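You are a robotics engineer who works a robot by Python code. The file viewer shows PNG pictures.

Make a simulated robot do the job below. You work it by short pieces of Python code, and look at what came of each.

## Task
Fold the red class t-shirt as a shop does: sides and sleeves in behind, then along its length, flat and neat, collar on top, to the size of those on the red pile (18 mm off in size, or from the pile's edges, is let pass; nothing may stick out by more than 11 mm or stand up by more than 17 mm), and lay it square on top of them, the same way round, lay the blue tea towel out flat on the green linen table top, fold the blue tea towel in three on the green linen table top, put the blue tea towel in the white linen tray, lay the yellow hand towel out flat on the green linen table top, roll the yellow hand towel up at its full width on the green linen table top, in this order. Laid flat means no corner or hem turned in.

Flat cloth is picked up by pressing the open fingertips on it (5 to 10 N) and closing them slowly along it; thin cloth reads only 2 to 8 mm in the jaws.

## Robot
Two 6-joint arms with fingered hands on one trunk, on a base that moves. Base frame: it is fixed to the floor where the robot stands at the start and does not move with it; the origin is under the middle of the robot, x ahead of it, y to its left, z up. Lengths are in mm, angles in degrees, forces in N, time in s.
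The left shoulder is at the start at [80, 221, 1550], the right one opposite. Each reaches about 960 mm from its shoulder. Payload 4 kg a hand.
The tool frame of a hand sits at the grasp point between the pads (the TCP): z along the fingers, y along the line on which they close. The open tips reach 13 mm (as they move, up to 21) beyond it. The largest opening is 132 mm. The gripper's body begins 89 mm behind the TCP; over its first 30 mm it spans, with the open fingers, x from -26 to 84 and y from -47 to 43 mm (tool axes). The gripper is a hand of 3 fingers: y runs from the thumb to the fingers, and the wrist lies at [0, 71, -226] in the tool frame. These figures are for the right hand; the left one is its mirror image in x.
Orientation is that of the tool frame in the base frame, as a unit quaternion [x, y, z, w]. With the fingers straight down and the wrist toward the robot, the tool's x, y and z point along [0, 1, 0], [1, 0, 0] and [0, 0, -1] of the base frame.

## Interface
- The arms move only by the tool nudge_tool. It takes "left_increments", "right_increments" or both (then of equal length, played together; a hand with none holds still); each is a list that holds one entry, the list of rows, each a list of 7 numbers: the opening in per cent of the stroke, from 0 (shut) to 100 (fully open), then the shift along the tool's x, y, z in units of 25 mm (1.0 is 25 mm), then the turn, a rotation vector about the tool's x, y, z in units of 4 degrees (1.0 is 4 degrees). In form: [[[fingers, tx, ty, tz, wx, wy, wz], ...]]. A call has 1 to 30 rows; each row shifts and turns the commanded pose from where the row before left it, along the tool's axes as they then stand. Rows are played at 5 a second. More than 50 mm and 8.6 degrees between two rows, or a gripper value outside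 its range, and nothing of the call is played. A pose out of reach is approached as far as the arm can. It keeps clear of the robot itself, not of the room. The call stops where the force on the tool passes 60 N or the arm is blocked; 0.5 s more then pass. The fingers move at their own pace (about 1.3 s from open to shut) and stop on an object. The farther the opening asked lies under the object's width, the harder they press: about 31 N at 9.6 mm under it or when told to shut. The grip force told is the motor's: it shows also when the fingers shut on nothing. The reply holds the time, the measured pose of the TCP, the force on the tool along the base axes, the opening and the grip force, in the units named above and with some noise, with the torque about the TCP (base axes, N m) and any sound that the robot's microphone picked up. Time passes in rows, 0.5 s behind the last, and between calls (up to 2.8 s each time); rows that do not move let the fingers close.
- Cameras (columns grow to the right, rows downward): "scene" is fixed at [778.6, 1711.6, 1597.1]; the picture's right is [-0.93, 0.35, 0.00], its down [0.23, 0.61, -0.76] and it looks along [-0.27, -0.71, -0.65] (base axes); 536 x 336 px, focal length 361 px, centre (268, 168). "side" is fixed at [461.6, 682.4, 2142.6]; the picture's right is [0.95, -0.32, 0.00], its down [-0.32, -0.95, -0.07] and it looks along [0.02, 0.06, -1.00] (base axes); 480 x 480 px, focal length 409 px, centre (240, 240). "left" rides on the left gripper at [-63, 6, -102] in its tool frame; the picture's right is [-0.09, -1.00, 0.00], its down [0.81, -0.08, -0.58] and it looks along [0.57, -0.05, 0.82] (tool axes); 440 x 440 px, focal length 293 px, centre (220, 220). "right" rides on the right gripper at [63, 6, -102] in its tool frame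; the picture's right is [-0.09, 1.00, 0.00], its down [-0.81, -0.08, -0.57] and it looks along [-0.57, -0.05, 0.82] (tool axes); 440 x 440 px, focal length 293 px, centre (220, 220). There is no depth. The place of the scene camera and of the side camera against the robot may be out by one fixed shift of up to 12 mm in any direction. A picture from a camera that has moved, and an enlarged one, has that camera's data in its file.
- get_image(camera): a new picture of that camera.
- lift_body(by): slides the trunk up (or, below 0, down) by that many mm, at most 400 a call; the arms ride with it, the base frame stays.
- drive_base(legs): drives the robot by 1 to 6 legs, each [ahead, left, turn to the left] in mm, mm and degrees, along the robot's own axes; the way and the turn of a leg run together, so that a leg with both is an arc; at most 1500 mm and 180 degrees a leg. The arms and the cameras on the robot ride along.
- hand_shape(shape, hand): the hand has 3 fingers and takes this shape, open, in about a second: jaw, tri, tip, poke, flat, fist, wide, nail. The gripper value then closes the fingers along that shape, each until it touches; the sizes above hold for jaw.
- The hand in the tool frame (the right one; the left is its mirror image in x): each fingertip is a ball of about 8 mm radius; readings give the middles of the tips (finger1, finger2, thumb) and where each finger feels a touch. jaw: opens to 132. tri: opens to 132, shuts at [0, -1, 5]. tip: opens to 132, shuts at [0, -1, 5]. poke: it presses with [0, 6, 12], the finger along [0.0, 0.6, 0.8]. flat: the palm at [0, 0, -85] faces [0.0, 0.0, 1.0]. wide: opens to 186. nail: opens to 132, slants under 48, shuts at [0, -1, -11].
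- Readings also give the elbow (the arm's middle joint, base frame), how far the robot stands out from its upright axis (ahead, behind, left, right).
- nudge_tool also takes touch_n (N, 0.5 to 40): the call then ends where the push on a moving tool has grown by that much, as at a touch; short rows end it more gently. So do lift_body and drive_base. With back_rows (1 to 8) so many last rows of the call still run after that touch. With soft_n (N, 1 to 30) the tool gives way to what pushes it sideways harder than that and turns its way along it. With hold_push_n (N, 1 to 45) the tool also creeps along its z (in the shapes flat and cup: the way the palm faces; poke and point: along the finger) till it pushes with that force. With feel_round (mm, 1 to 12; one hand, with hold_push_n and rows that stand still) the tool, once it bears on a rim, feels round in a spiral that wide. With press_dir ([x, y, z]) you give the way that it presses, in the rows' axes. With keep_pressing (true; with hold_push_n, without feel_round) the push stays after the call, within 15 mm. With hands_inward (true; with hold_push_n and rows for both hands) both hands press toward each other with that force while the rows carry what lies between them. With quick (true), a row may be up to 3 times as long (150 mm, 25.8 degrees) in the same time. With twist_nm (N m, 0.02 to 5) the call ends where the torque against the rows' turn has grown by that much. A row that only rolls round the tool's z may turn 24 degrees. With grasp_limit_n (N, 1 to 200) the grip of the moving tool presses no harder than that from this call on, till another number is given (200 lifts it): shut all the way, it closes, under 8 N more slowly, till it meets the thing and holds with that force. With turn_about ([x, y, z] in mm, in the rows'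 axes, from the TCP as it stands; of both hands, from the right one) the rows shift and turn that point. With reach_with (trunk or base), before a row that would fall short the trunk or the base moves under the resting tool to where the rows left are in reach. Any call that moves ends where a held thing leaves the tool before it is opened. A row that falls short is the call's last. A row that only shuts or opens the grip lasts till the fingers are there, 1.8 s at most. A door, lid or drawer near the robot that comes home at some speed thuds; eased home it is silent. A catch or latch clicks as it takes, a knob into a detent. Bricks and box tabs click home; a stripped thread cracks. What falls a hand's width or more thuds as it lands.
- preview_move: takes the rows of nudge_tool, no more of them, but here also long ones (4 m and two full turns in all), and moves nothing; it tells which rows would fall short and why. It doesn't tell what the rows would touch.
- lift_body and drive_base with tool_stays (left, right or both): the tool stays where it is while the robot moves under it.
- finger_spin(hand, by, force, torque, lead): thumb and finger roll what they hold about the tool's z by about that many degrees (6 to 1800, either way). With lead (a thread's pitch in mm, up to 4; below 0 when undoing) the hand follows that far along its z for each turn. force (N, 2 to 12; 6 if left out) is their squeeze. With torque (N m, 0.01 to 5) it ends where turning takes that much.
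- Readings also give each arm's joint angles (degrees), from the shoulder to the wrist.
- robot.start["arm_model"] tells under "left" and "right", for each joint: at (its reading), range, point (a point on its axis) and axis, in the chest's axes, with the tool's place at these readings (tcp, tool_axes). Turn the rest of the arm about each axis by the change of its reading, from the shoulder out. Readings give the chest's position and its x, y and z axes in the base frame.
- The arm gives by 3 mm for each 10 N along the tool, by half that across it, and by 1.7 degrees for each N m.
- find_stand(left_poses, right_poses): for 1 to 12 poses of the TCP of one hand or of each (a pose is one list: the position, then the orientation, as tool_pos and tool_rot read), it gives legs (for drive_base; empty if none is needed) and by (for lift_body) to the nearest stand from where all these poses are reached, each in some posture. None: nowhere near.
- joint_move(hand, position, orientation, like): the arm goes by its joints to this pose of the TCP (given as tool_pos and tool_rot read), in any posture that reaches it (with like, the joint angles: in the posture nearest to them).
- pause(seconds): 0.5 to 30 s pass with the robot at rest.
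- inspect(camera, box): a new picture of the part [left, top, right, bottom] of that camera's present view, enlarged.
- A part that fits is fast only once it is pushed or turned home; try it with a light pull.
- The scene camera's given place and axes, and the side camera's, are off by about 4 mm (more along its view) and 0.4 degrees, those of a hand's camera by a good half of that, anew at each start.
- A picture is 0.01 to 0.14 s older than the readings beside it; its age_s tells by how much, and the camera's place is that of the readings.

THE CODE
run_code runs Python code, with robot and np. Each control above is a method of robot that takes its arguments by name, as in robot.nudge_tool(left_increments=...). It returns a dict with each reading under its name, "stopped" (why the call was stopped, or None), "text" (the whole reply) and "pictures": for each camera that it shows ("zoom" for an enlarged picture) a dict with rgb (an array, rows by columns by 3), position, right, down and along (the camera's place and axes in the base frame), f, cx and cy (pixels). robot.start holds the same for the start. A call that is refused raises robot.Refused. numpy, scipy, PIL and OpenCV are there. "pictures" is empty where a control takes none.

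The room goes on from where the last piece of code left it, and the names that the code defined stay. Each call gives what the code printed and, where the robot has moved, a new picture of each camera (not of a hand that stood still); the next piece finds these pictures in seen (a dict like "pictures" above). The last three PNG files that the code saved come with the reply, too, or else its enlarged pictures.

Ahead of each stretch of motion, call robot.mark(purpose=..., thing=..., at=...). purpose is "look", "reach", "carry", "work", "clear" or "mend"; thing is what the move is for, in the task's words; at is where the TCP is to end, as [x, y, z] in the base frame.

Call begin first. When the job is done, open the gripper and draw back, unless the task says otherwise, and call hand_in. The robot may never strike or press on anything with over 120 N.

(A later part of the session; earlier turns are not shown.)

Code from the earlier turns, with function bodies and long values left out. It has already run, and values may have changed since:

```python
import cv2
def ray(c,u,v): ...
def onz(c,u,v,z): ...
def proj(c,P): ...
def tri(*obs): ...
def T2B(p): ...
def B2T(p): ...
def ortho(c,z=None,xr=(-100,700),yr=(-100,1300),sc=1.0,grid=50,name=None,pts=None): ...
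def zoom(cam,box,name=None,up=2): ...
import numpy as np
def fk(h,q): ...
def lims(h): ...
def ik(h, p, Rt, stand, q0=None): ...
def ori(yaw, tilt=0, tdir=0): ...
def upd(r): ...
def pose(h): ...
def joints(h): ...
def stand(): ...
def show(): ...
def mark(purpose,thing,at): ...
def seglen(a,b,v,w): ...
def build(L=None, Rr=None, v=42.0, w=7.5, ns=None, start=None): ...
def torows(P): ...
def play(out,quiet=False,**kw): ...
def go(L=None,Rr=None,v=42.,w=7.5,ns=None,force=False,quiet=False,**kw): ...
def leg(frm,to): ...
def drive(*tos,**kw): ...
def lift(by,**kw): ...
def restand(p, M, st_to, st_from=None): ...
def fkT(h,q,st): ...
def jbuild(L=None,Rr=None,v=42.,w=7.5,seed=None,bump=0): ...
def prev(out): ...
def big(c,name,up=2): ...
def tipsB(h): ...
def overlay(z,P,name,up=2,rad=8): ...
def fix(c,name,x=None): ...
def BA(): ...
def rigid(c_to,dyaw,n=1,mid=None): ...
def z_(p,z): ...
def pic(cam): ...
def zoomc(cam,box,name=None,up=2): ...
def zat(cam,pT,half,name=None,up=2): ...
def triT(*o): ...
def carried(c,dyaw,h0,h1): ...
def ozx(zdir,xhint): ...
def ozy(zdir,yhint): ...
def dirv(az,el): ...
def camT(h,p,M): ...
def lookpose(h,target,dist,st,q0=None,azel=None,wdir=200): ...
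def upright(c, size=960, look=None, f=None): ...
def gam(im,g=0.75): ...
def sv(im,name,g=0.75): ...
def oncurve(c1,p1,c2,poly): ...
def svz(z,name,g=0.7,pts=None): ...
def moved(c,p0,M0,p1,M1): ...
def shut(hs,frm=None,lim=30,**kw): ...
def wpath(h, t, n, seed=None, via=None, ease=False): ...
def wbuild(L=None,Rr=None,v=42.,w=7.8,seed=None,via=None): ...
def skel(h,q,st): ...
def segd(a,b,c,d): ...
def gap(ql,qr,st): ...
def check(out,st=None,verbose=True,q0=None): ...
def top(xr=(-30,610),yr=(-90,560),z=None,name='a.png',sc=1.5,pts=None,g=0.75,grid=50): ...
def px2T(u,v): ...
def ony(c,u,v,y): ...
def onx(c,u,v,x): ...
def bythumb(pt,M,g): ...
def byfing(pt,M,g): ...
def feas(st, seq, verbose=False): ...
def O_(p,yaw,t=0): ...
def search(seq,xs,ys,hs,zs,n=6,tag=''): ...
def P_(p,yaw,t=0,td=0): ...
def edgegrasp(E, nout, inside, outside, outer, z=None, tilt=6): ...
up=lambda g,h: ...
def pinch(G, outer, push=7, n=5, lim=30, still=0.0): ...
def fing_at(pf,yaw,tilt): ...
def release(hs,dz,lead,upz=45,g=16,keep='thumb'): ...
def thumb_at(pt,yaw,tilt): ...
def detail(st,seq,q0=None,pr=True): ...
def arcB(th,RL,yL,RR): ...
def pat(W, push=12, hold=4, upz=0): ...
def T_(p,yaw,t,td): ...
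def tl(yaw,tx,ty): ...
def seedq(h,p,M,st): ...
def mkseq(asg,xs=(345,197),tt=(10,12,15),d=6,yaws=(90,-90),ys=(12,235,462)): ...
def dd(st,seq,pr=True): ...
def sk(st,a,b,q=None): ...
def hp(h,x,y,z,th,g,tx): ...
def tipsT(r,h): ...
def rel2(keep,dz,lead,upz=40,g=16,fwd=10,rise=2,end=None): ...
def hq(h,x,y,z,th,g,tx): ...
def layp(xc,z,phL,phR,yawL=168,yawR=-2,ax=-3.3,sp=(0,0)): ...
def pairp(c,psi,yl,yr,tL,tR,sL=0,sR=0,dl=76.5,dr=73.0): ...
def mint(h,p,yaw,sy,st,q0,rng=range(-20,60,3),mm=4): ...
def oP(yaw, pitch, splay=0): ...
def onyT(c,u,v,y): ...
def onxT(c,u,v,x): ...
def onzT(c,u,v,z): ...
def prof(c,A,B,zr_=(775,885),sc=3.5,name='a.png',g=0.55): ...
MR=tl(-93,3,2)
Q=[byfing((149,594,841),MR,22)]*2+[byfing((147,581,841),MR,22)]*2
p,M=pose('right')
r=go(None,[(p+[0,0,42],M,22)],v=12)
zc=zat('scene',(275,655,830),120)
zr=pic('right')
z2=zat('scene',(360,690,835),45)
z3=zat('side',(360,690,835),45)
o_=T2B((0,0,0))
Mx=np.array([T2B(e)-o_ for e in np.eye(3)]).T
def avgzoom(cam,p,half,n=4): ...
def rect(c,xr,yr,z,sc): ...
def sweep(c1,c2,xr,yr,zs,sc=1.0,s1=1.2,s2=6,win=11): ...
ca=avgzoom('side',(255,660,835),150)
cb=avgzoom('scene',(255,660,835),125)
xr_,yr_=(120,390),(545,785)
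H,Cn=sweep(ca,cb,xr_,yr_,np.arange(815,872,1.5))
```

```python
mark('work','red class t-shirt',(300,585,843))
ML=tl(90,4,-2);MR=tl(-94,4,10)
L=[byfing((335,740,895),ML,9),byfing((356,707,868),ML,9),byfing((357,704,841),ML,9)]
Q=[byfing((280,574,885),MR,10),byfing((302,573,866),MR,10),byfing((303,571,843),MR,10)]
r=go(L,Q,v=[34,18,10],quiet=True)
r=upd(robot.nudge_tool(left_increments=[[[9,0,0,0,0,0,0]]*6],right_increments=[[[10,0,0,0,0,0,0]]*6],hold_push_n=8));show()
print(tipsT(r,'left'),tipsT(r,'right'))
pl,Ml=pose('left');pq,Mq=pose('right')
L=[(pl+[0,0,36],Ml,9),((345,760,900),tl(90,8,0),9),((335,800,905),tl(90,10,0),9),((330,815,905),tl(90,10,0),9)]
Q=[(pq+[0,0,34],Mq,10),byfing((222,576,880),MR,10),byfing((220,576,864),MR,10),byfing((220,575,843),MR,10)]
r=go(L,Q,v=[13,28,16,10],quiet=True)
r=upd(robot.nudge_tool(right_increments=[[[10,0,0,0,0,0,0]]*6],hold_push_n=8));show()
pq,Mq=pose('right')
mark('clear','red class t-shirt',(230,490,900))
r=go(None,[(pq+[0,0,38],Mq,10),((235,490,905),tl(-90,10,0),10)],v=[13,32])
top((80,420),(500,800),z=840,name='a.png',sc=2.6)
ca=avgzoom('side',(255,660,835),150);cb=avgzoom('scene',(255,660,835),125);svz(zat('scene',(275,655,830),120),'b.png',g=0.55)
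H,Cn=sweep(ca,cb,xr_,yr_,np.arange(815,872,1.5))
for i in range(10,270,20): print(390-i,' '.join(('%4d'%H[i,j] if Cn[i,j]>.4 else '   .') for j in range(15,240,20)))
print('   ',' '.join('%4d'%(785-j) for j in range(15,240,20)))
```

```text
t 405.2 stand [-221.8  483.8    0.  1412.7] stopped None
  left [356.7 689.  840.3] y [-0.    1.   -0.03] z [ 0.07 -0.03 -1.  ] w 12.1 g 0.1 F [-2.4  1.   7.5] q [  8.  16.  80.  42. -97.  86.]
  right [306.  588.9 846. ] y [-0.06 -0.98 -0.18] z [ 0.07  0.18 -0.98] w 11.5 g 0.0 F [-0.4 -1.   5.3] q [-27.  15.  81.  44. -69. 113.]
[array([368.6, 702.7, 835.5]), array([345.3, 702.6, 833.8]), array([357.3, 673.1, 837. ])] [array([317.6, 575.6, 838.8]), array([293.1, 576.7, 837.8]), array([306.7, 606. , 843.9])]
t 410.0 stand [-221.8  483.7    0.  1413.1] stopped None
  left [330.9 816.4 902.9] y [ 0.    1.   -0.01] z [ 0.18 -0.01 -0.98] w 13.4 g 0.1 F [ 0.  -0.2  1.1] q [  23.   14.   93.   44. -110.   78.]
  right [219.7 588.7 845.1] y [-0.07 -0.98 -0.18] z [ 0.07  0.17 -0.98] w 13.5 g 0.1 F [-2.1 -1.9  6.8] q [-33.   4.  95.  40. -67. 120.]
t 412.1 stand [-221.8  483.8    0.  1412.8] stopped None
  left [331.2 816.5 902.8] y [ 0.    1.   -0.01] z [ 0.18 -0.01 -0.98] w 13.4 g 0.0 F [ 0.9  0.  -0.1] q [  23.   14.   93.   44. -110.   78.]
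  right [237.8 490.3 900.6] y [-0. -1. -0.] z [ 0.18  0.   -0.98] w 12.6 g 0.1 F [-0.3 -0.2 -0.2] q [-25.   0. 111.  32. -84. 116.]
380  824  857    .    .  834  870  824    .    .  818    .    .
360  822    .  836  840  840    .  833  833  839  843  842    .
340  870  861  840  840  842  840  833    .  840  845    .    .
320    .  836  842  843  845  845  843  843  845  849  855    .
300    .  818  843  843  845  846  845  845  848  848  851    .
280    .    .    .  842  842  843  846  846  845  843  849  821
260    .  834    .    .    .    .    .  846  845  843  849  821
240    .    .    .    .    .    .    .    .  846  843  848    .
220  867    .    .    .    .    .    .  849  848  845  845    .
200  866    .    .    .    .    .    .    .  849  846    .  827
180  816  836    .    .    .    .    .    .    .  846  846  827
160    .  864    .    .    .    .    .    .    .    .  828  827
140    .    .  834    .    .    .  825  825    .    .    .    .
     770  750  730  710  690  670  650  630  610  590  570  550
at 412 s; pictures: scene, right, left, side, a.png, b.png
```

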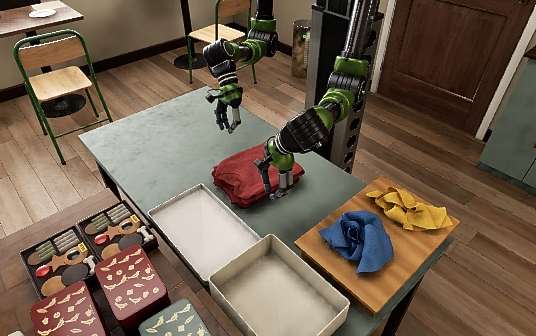

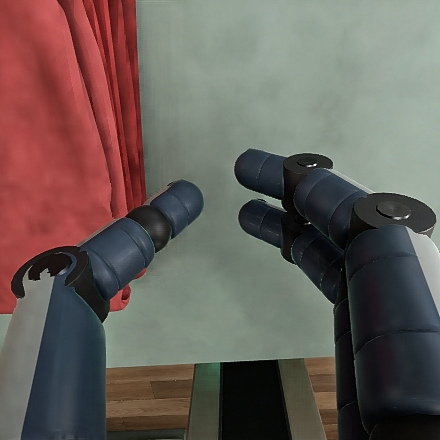

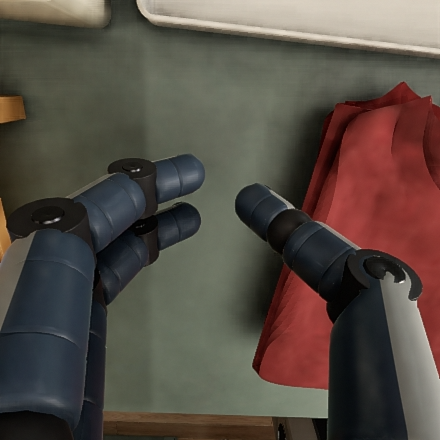

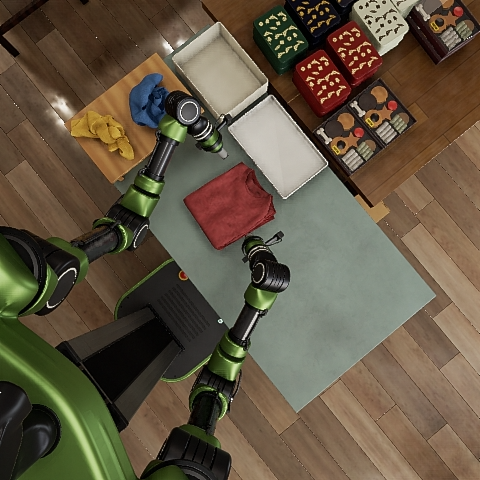

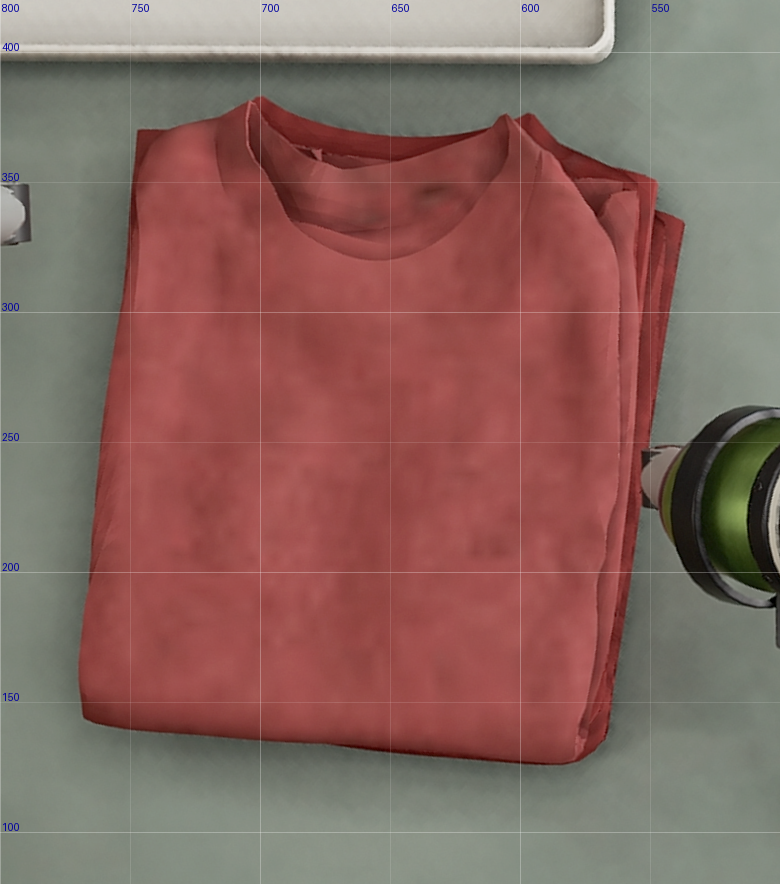

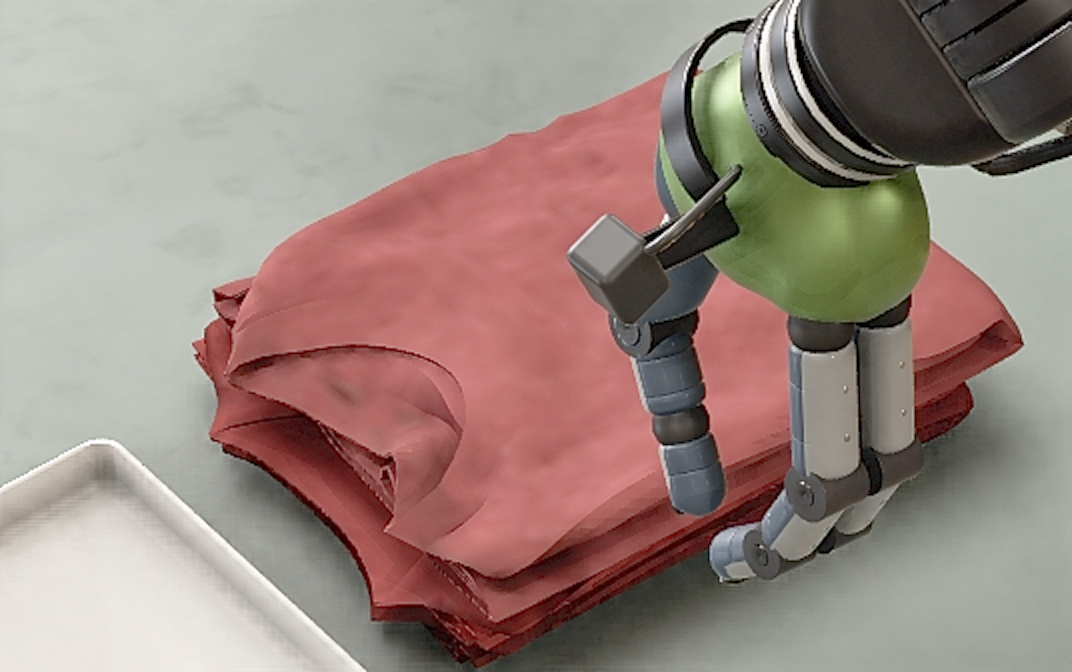

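```python
zs=zat('side',(270,1080,865),115);svz(zs,'a.png',g=0.6)
zc=zat('scene',(270,1085,865),95);svz(zc,'b.png',g=0.6)
top((-30,420),(900,1240),z=860,name='c.png',sc=2.2);
```

```text
at 412 s; pictures: a.png, b.png, c.png
```

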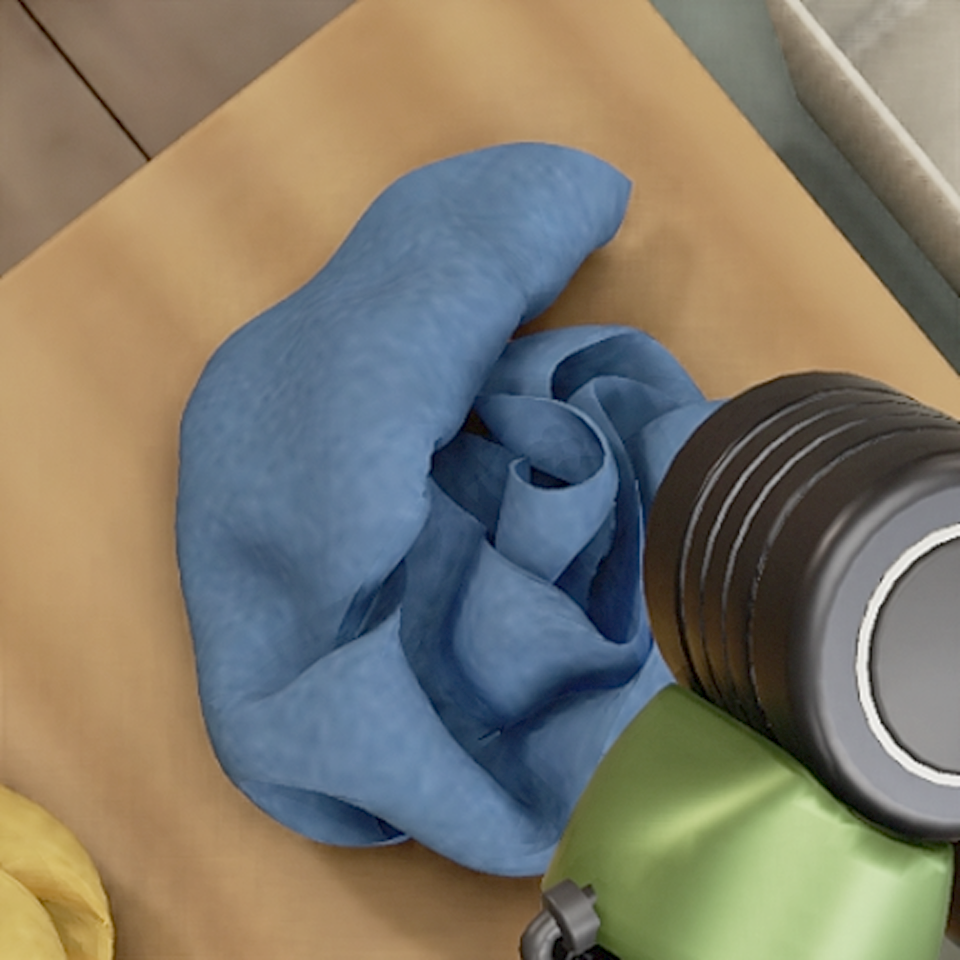

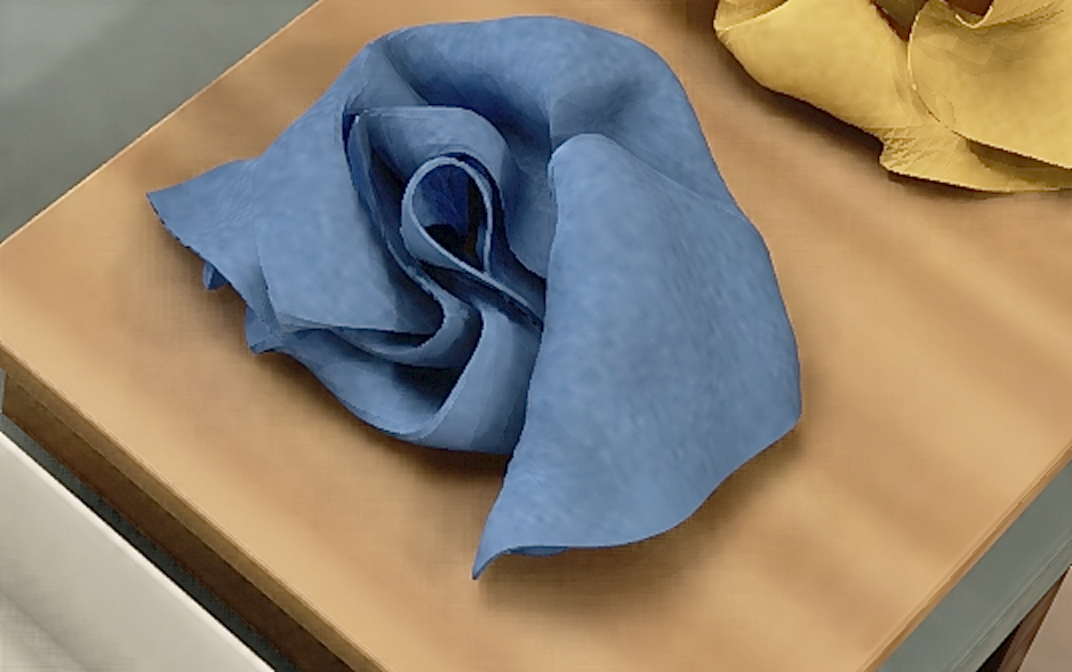

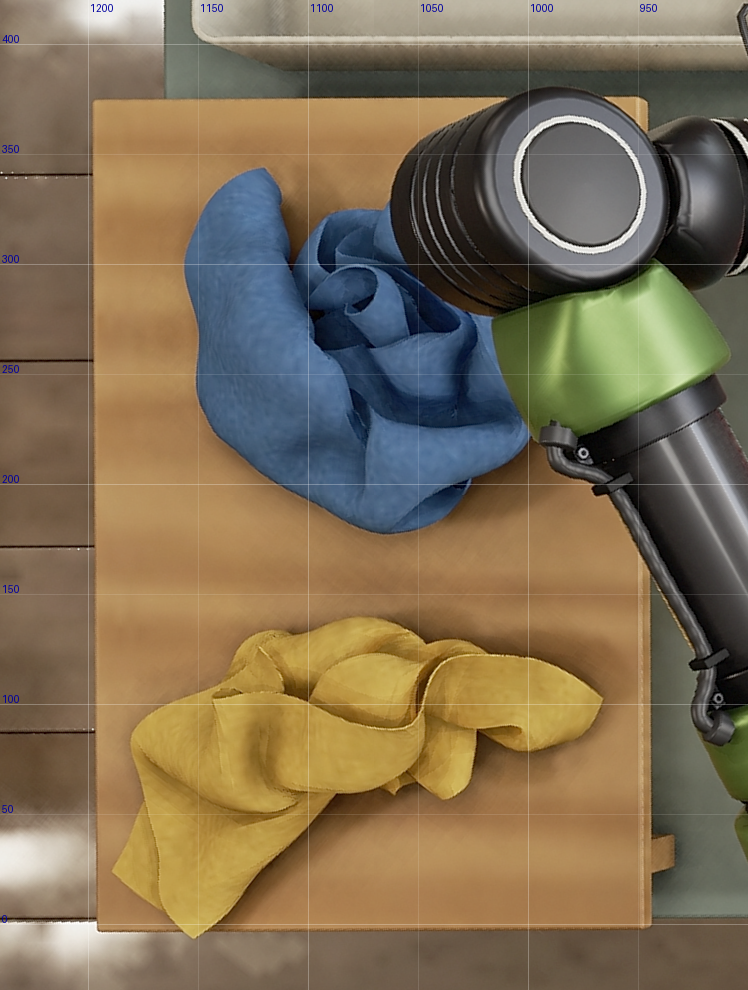

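```python
print('C1',triT((zs,632,182),(zc,473,578)))
print('peak',triT((zs,400,610),(zc,552,135)))
for z in(860,870,880,890): print(z,'C2',onzT(zc,148,194,z))
def edge3(c1,pts1,c2,poly2):
    # match points on an edge in c1 with a polyline in c2
    poly=np.array(poly2,float);P=np.vstack([np.linspace(a,b,40) for a,b in zip(poly[:-1],poly[1:])]);o=[]
    for u,v in pts1:
        best=min(((triT((c1,u,v),(c2,a,b))) for a,b in P),key=lambda t:t[1][0]);o.append(best)
    return o
for t in edge3(zs,[(618,232),(580,262),(522,320),(470,400),(435,452)],zc,[(473,578),(480,540),(500,490),(520,440),(535,370),(545,300),(552,220),(552,165)]): print('A',t)
for t in edge3(zs,[(590,158),(530,143),(450,158),(390,187)],zc,[(473,578),(495,555),(530,547),(620,545),(680,522),(730,470),(800,420)]): print('B',t)
z2=zat('scene',(325,1130,870),40);svz(z2,'a.png',g=0.6)
```

```text
C1 (array([ 343.5, 1119.1,  861.9]), [0.0, 0.0])
peak (array([ 232.5, 1054.3,  897.2]), [0.3, 0.3])
860 C2 [310.5 973.  860. ]
870 C2 [317.2 978.  870. ]
880 C2 [323.9 982.9 880. ]
890 C2 [330.6 987.8 890. ]
A (array([ 334. , 1114.2,  856.4]), [0.0, 0.0])
A (array([ 320.8, 1109. ,  866.8]), [0.0, 0.0])
A (array([ 299.5, 1100.1,  879.8]), [0.0, 0.0])
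A (array([ 276.4, 1085.5,  894.1]), [0.0, 0.0])
A (array([ 260.6, 1071.7,  913. ]), [0.0, 0.0])
B (array([ 337.5, 1124.2,  874. ]), [0.0, 0.0])
B (array([ 328., 1134.,  878.]), [0.1, 0.1])
B (array([ 311.1, 1144.3,  875.8]), [0.1, 0.1])
B (array([ 295.8, 1148.6,  873.7]), [0.1, 0.1])
at 412 s; pictures: a.png
```

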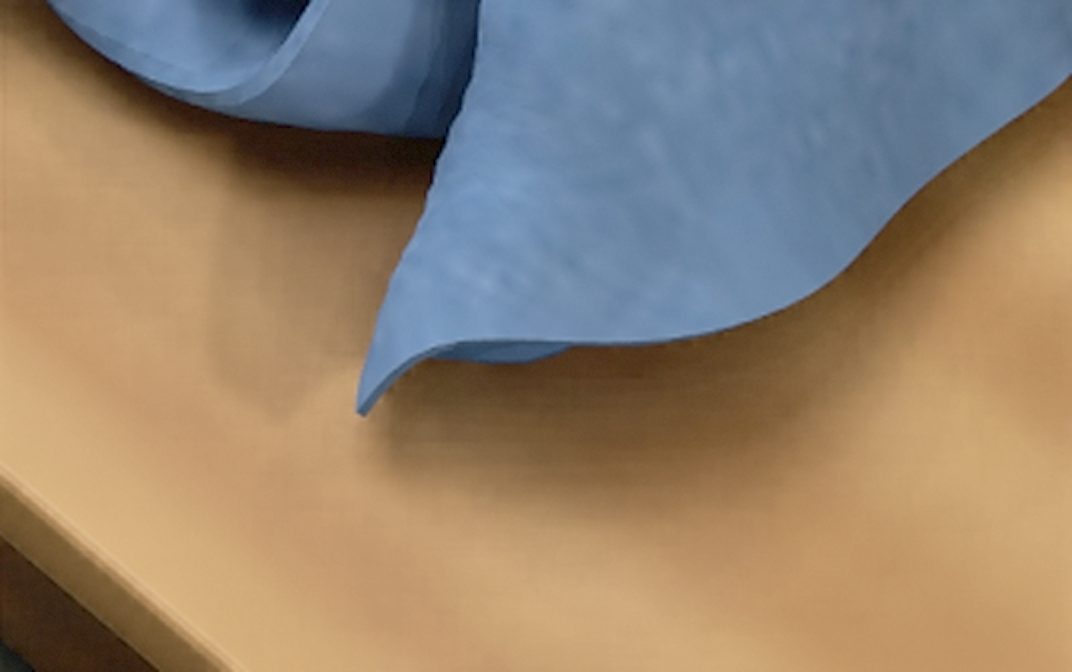

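```python
mark('reach','blue tea towel',(318,1135,872))
stB=(-284,900,0,1412)
pl=restand(np.array([315,1175,990.]),tl(90,18,-14),stB);pq=restand(np.array([320,940,985.]),tl(-90,18,12),stB)
print(pl[0],pq[0])
r=go([(pl[0],pl[1],34)],[(pq[0],pq[1],30)],v=36)
r=drive(stB[:3])
zl=pic('left');zr=pic('right');svz(zl,'a.png',g=0.55);svz(zr,'b.png',g=0.55);zs=zat('side',(270,1060,865),115);svz(zs,'c.png',g=0.6)
```

```text
[377.24613516 758.84286026 990.8       ] [382.24613516 523.84286026 985.8       ]
t 413.7 stand [-221.8  483.8    0.  1413.1] stopped None
  left [376.9 759.3 989.4] y [ 0.04  0.97 -0.24] z [ 0.31 -0.24 -0.92] w 44.2 g 0.0 F [ 0.   0.1 -0.4] q [  22.   19.   97.   61. -109.   87.]
  right [380.2 525.  987.5] y [ 0.03 -0.98 -0.2 ] z [ 0.3   0.2  -0.93] w 38.0 g 0.1 F [-0.3  0.4 -0.1] q [-18.  18.  98.  43. -82. 109.]
t 416.6 stand [-2.8240e+02  8.9570e+02 -1.0000e-01  1.4112e+03] stopped None
  left [ 315.3 1168.6  988.7] y [ 0.04  0.97 -0.24] z [ 0.3  -0.24 -0.92] w 44.2 g 0.0 F [-1.2 -0.5  0.6] q [  22.   19.   96.   61. -109.   87.]
  right [317.3 933.3 985.8] y [ 0.03 -0.98 -0.2 ] z [ 0.3   0.2  -0.93] w 38.0 g 0.1 F [ 0.3  0.5 -0.6] q [-18.  18.  98.  43. -82. 109.]
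at 417 s; pictures: scene, right, left, side, a.png, b.png, c.png
```

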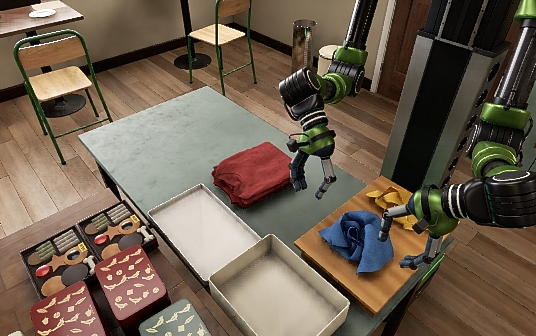

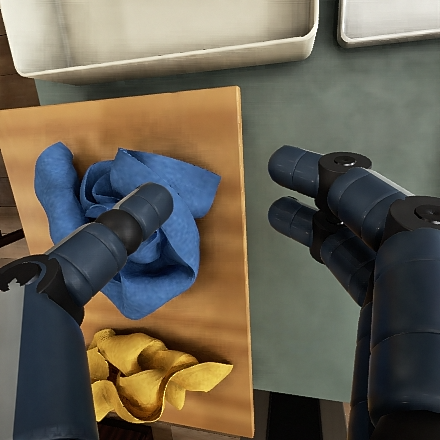

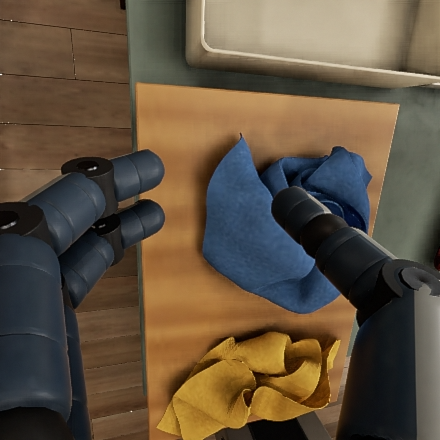

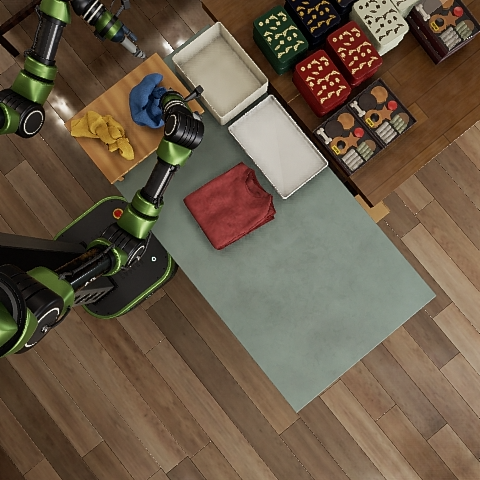

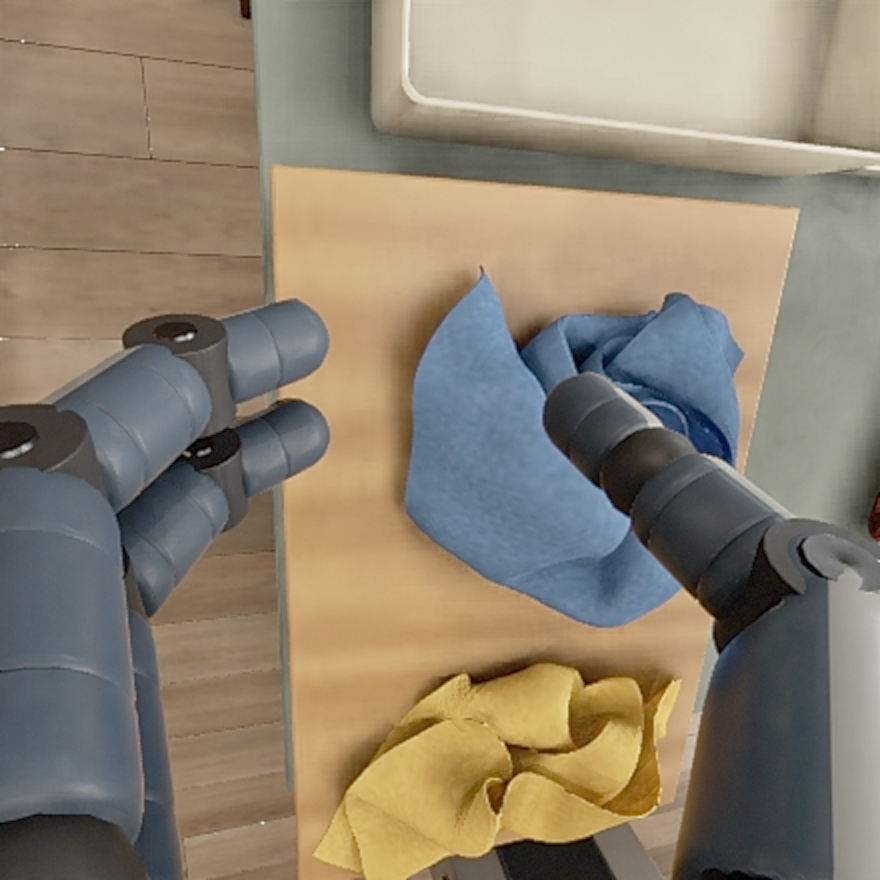

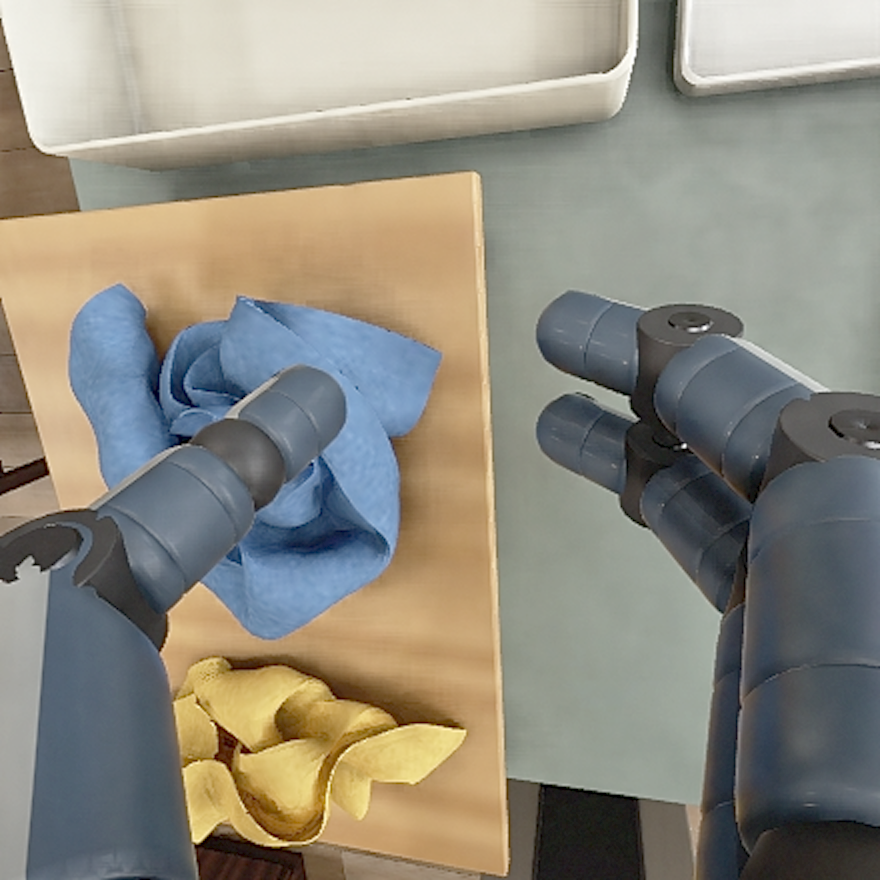

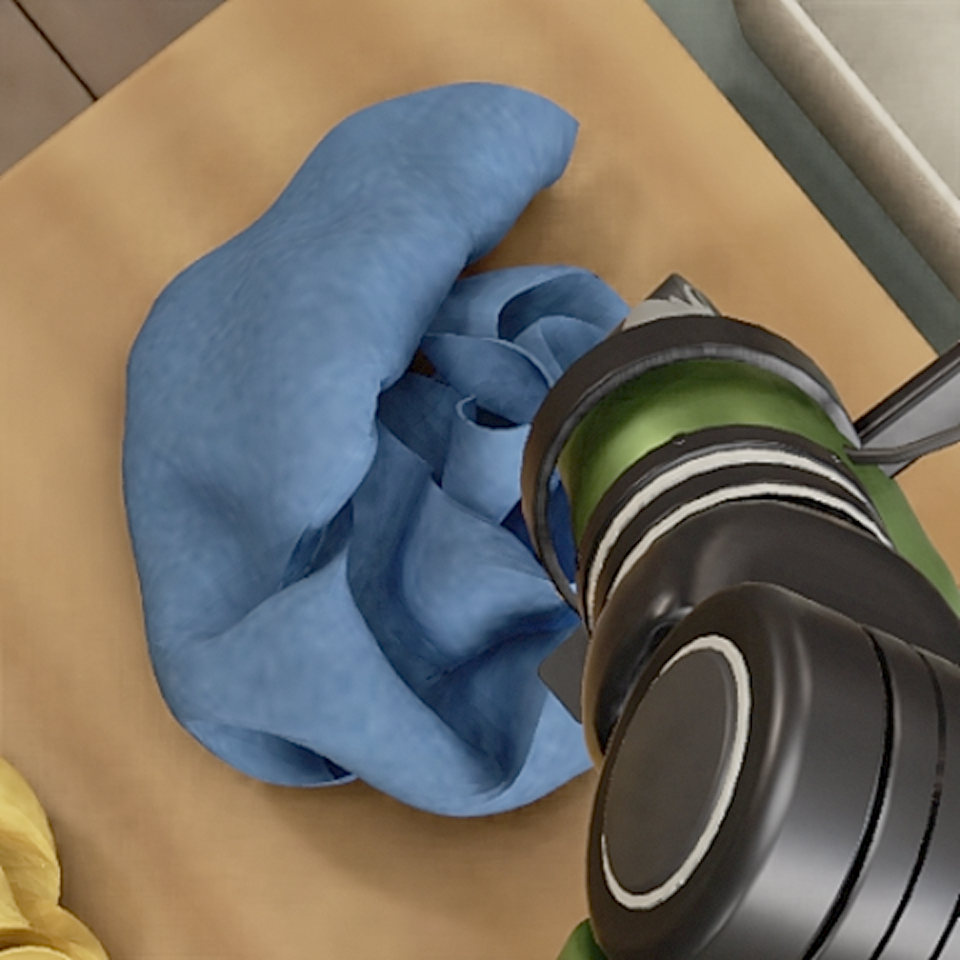

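```python
z2=zoomc('right',[90,110,250,270]);svz(z2,'a.png',g=0.6)
z3=zat('scene',(300,1000,865),60);svz(z3,'b.png',g=0.6)
print('C2',triT((zr,443,354),(zc,148,194),(zl,744,354)))
print('C2 e1',triT((zr,238,297),(zc,270,320)))
print('C2 e2',triT((zr,410,430),(zc,238,162)))
print('C1',triT((zl,482,267),(zc,473,578),(zr,122,285)))
```

```text
C2 (array([305.8, 966.8, 852. ]), [2.0, 2.3, 1.4])
C2 e1 (array([ 337. , 1038.7,  887.3]), [0.5, 0.5])
C2 e2 (array([275.7, 981. , 855.3]), [2.0, 2.0])
C1 (array([ 342.7, 1116. ,  859.1]), [1.8, 2.4, 1.5])
at 417 s; pictures: a.png, b.png
```

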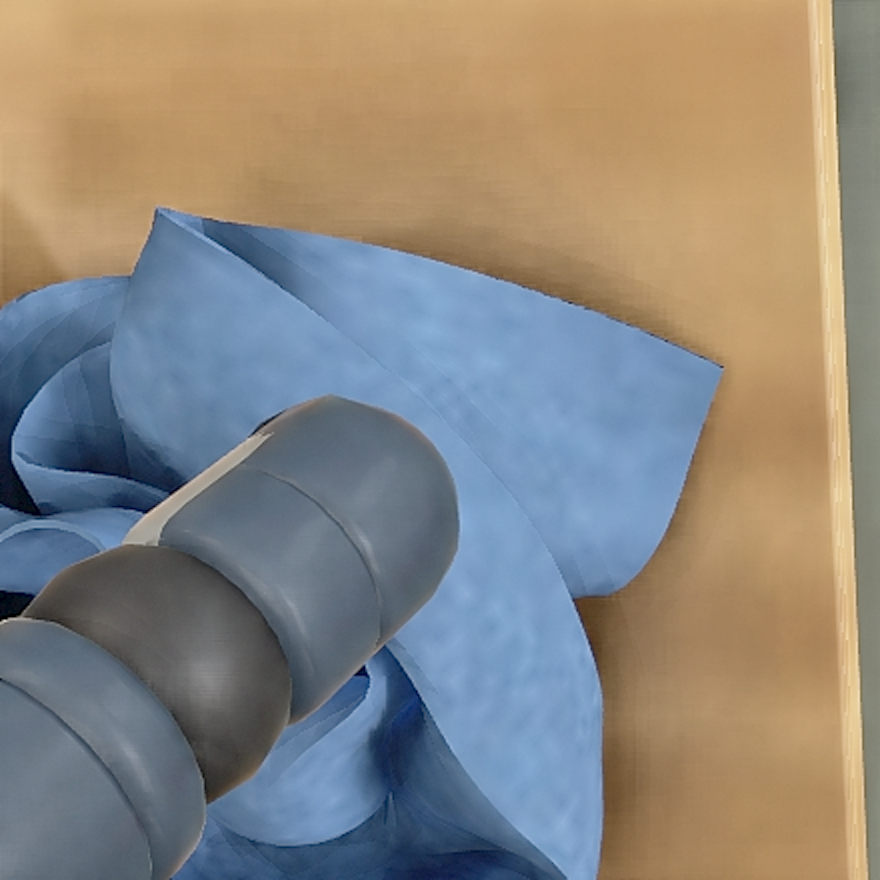

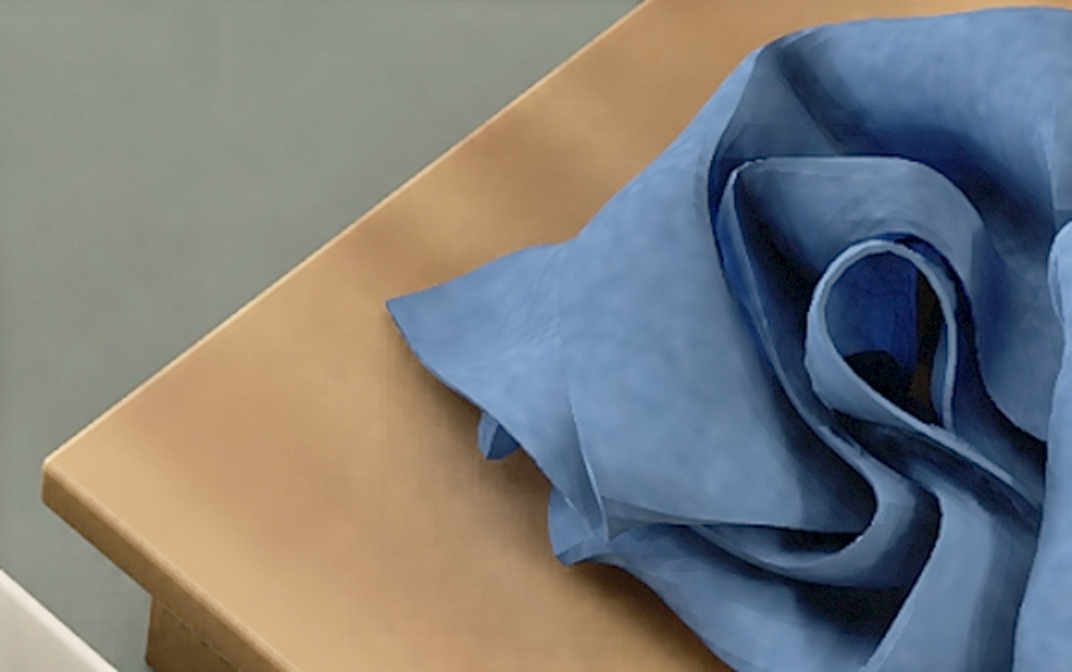

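```python
ML=tl(90,7,-24)
MR=oP(-67,4,3)
th=np.array([293.5,998.5,0]);gR=25
L=[byfing((318,1170,905),ML,34),byfing((318,1164,867),ML,34),byfing((318,1141,864),ML,21),byfing((318,1132,871),ML,10),byfing((318,1129,873),ML,0),byfing((318,1129,873),ML,0)]
Q=[bythumb(th+[4,-10,925],MR,gR),bythumb(th+[0,0,892],MR,gR),bythumb(th+[0,0,876],MR,gR),bythumb(th+[0,0,868],MR,gR),bythumb(th+[0,0,865],MR,gR),bythumb(th+[0,0,865],MR,gR)]
r=go(L,Q,ns=[4,3,3,2,2,2],grasp_limit_n=14)
print(tipsT(r,'left'),tipsT(r,'right'))
zl=pic('left');zr=pic('right');svz(zl,'a.png',g=0.55);svz(zr,'b.png',g=0.55)
```

```text
t 420.3 stand [-2.8240e+02  8.9590e+02 -1.0000e-01  1.4123e+03] stopped None
  left [ 315.7 1125.3  881.4] y [ 0.02  0.91 -0.41] z [ 0.12 -0.41 -0.91] w 0.1 g 9.7 F [-0.2 -0.7 -0.4] q [  19.   22.   71.   64. -104.   79.]
  right [302.6 979.8 867.7] y [ 0.39 -0.92 -0.07] z [ 0.02  0.08 -1.  ] w 30.0 g 0.1 F [-0.1  0.   0.1] q [-23.  31.  61.  44. -90.  90.]
[array([ 327.5, 1127.3,  874.6]), array([ 304.2, 1127.4,  870.9]), array([ 316. , 1115.9,  879.1])] [array([321.2, 966.6, 862.4]), array([299.4, 957.1, 861.4]), array([294.5, 999.7, 866.5])]
at 420 s; pictures: scene, right, left, side, a.png, b.png
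```

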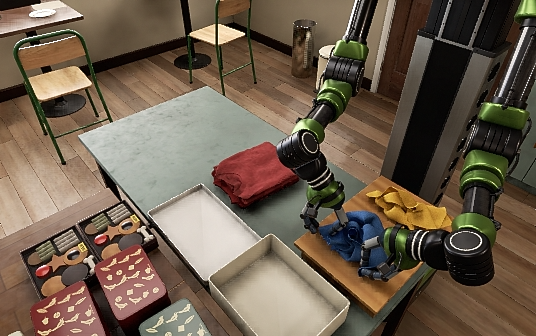

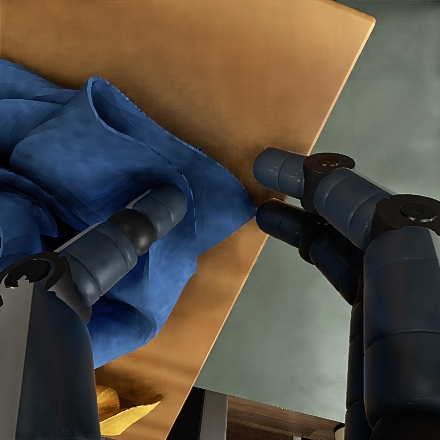

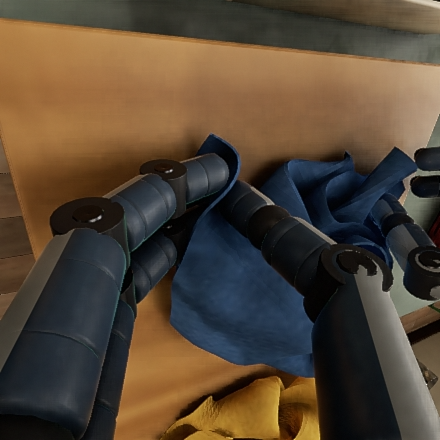

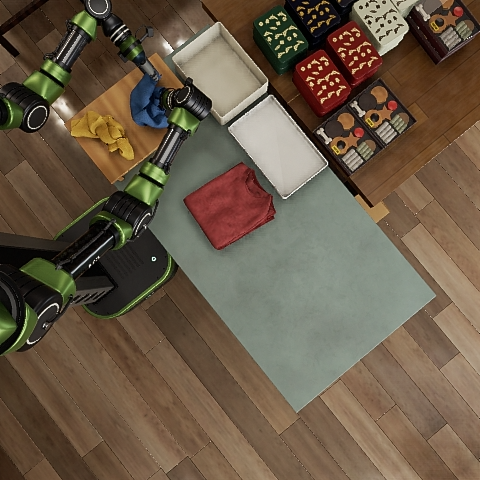

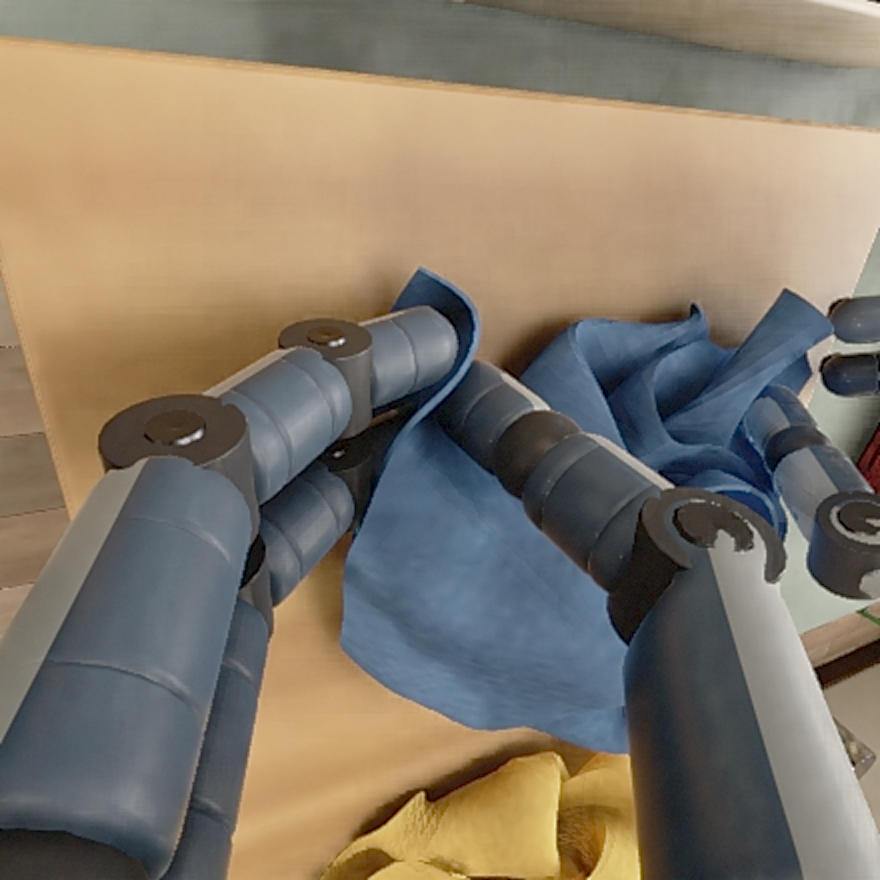

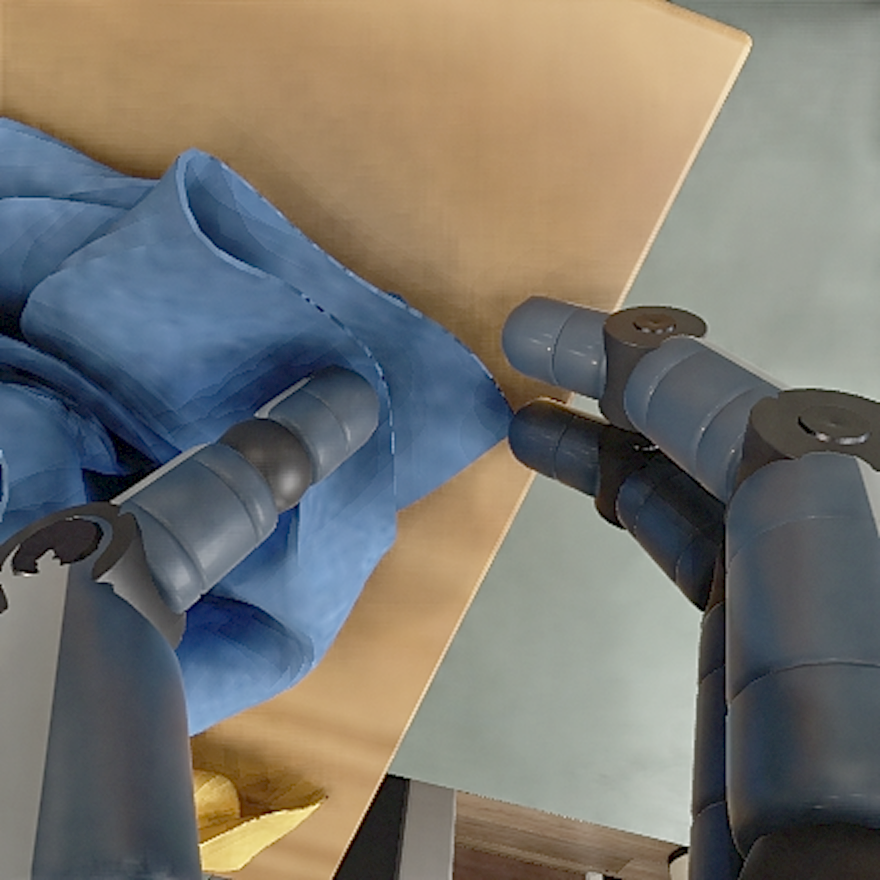

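```python
pq,Mq=pose('right')
mark('work','blue tea towel',(290,1160,1060))
L=[((312,1132,925),tl(90,10,-22),0),((290,1160,1060),tl(90,28,-15),0)]
Q=[(pq+[4,-12,22],Mq,25),(pq+[8,-30,45],Mq,25)]
r=go(L,Q,v=[16,26])
zr=pic('right');svz(zr,'b.png',g=0.55);zc=zat('scene',(280,1080,940),150);svz(zc,'a.png',g=0.6)
```

```text
t 423.4 stand [-2.8240e+02  8.9590e+02 -1.0000e-01  1.4124e+03] stopped None
  left [ 291.3 1160.1 1059.4] y [ 0.07  0.97 -0.25] z [ 0.46 -0.25 -0.85] w 0.1 g 14.5 F [ 0.3  1.  -0.4] q [  23.   14.  113.   67. -109.   91.]
  right [311.5 949.2 912.6] y [ 0.39 -0.92 -0.07] z [ 0.02  0.08 -1.  ] w 33.6 g 0.1 F [-0.1  0.1  0.1] q [-20.  31.  70.  45. -98.  93.]
at 424 s; pictures: scene, right, left, side, b.png, a.png
```

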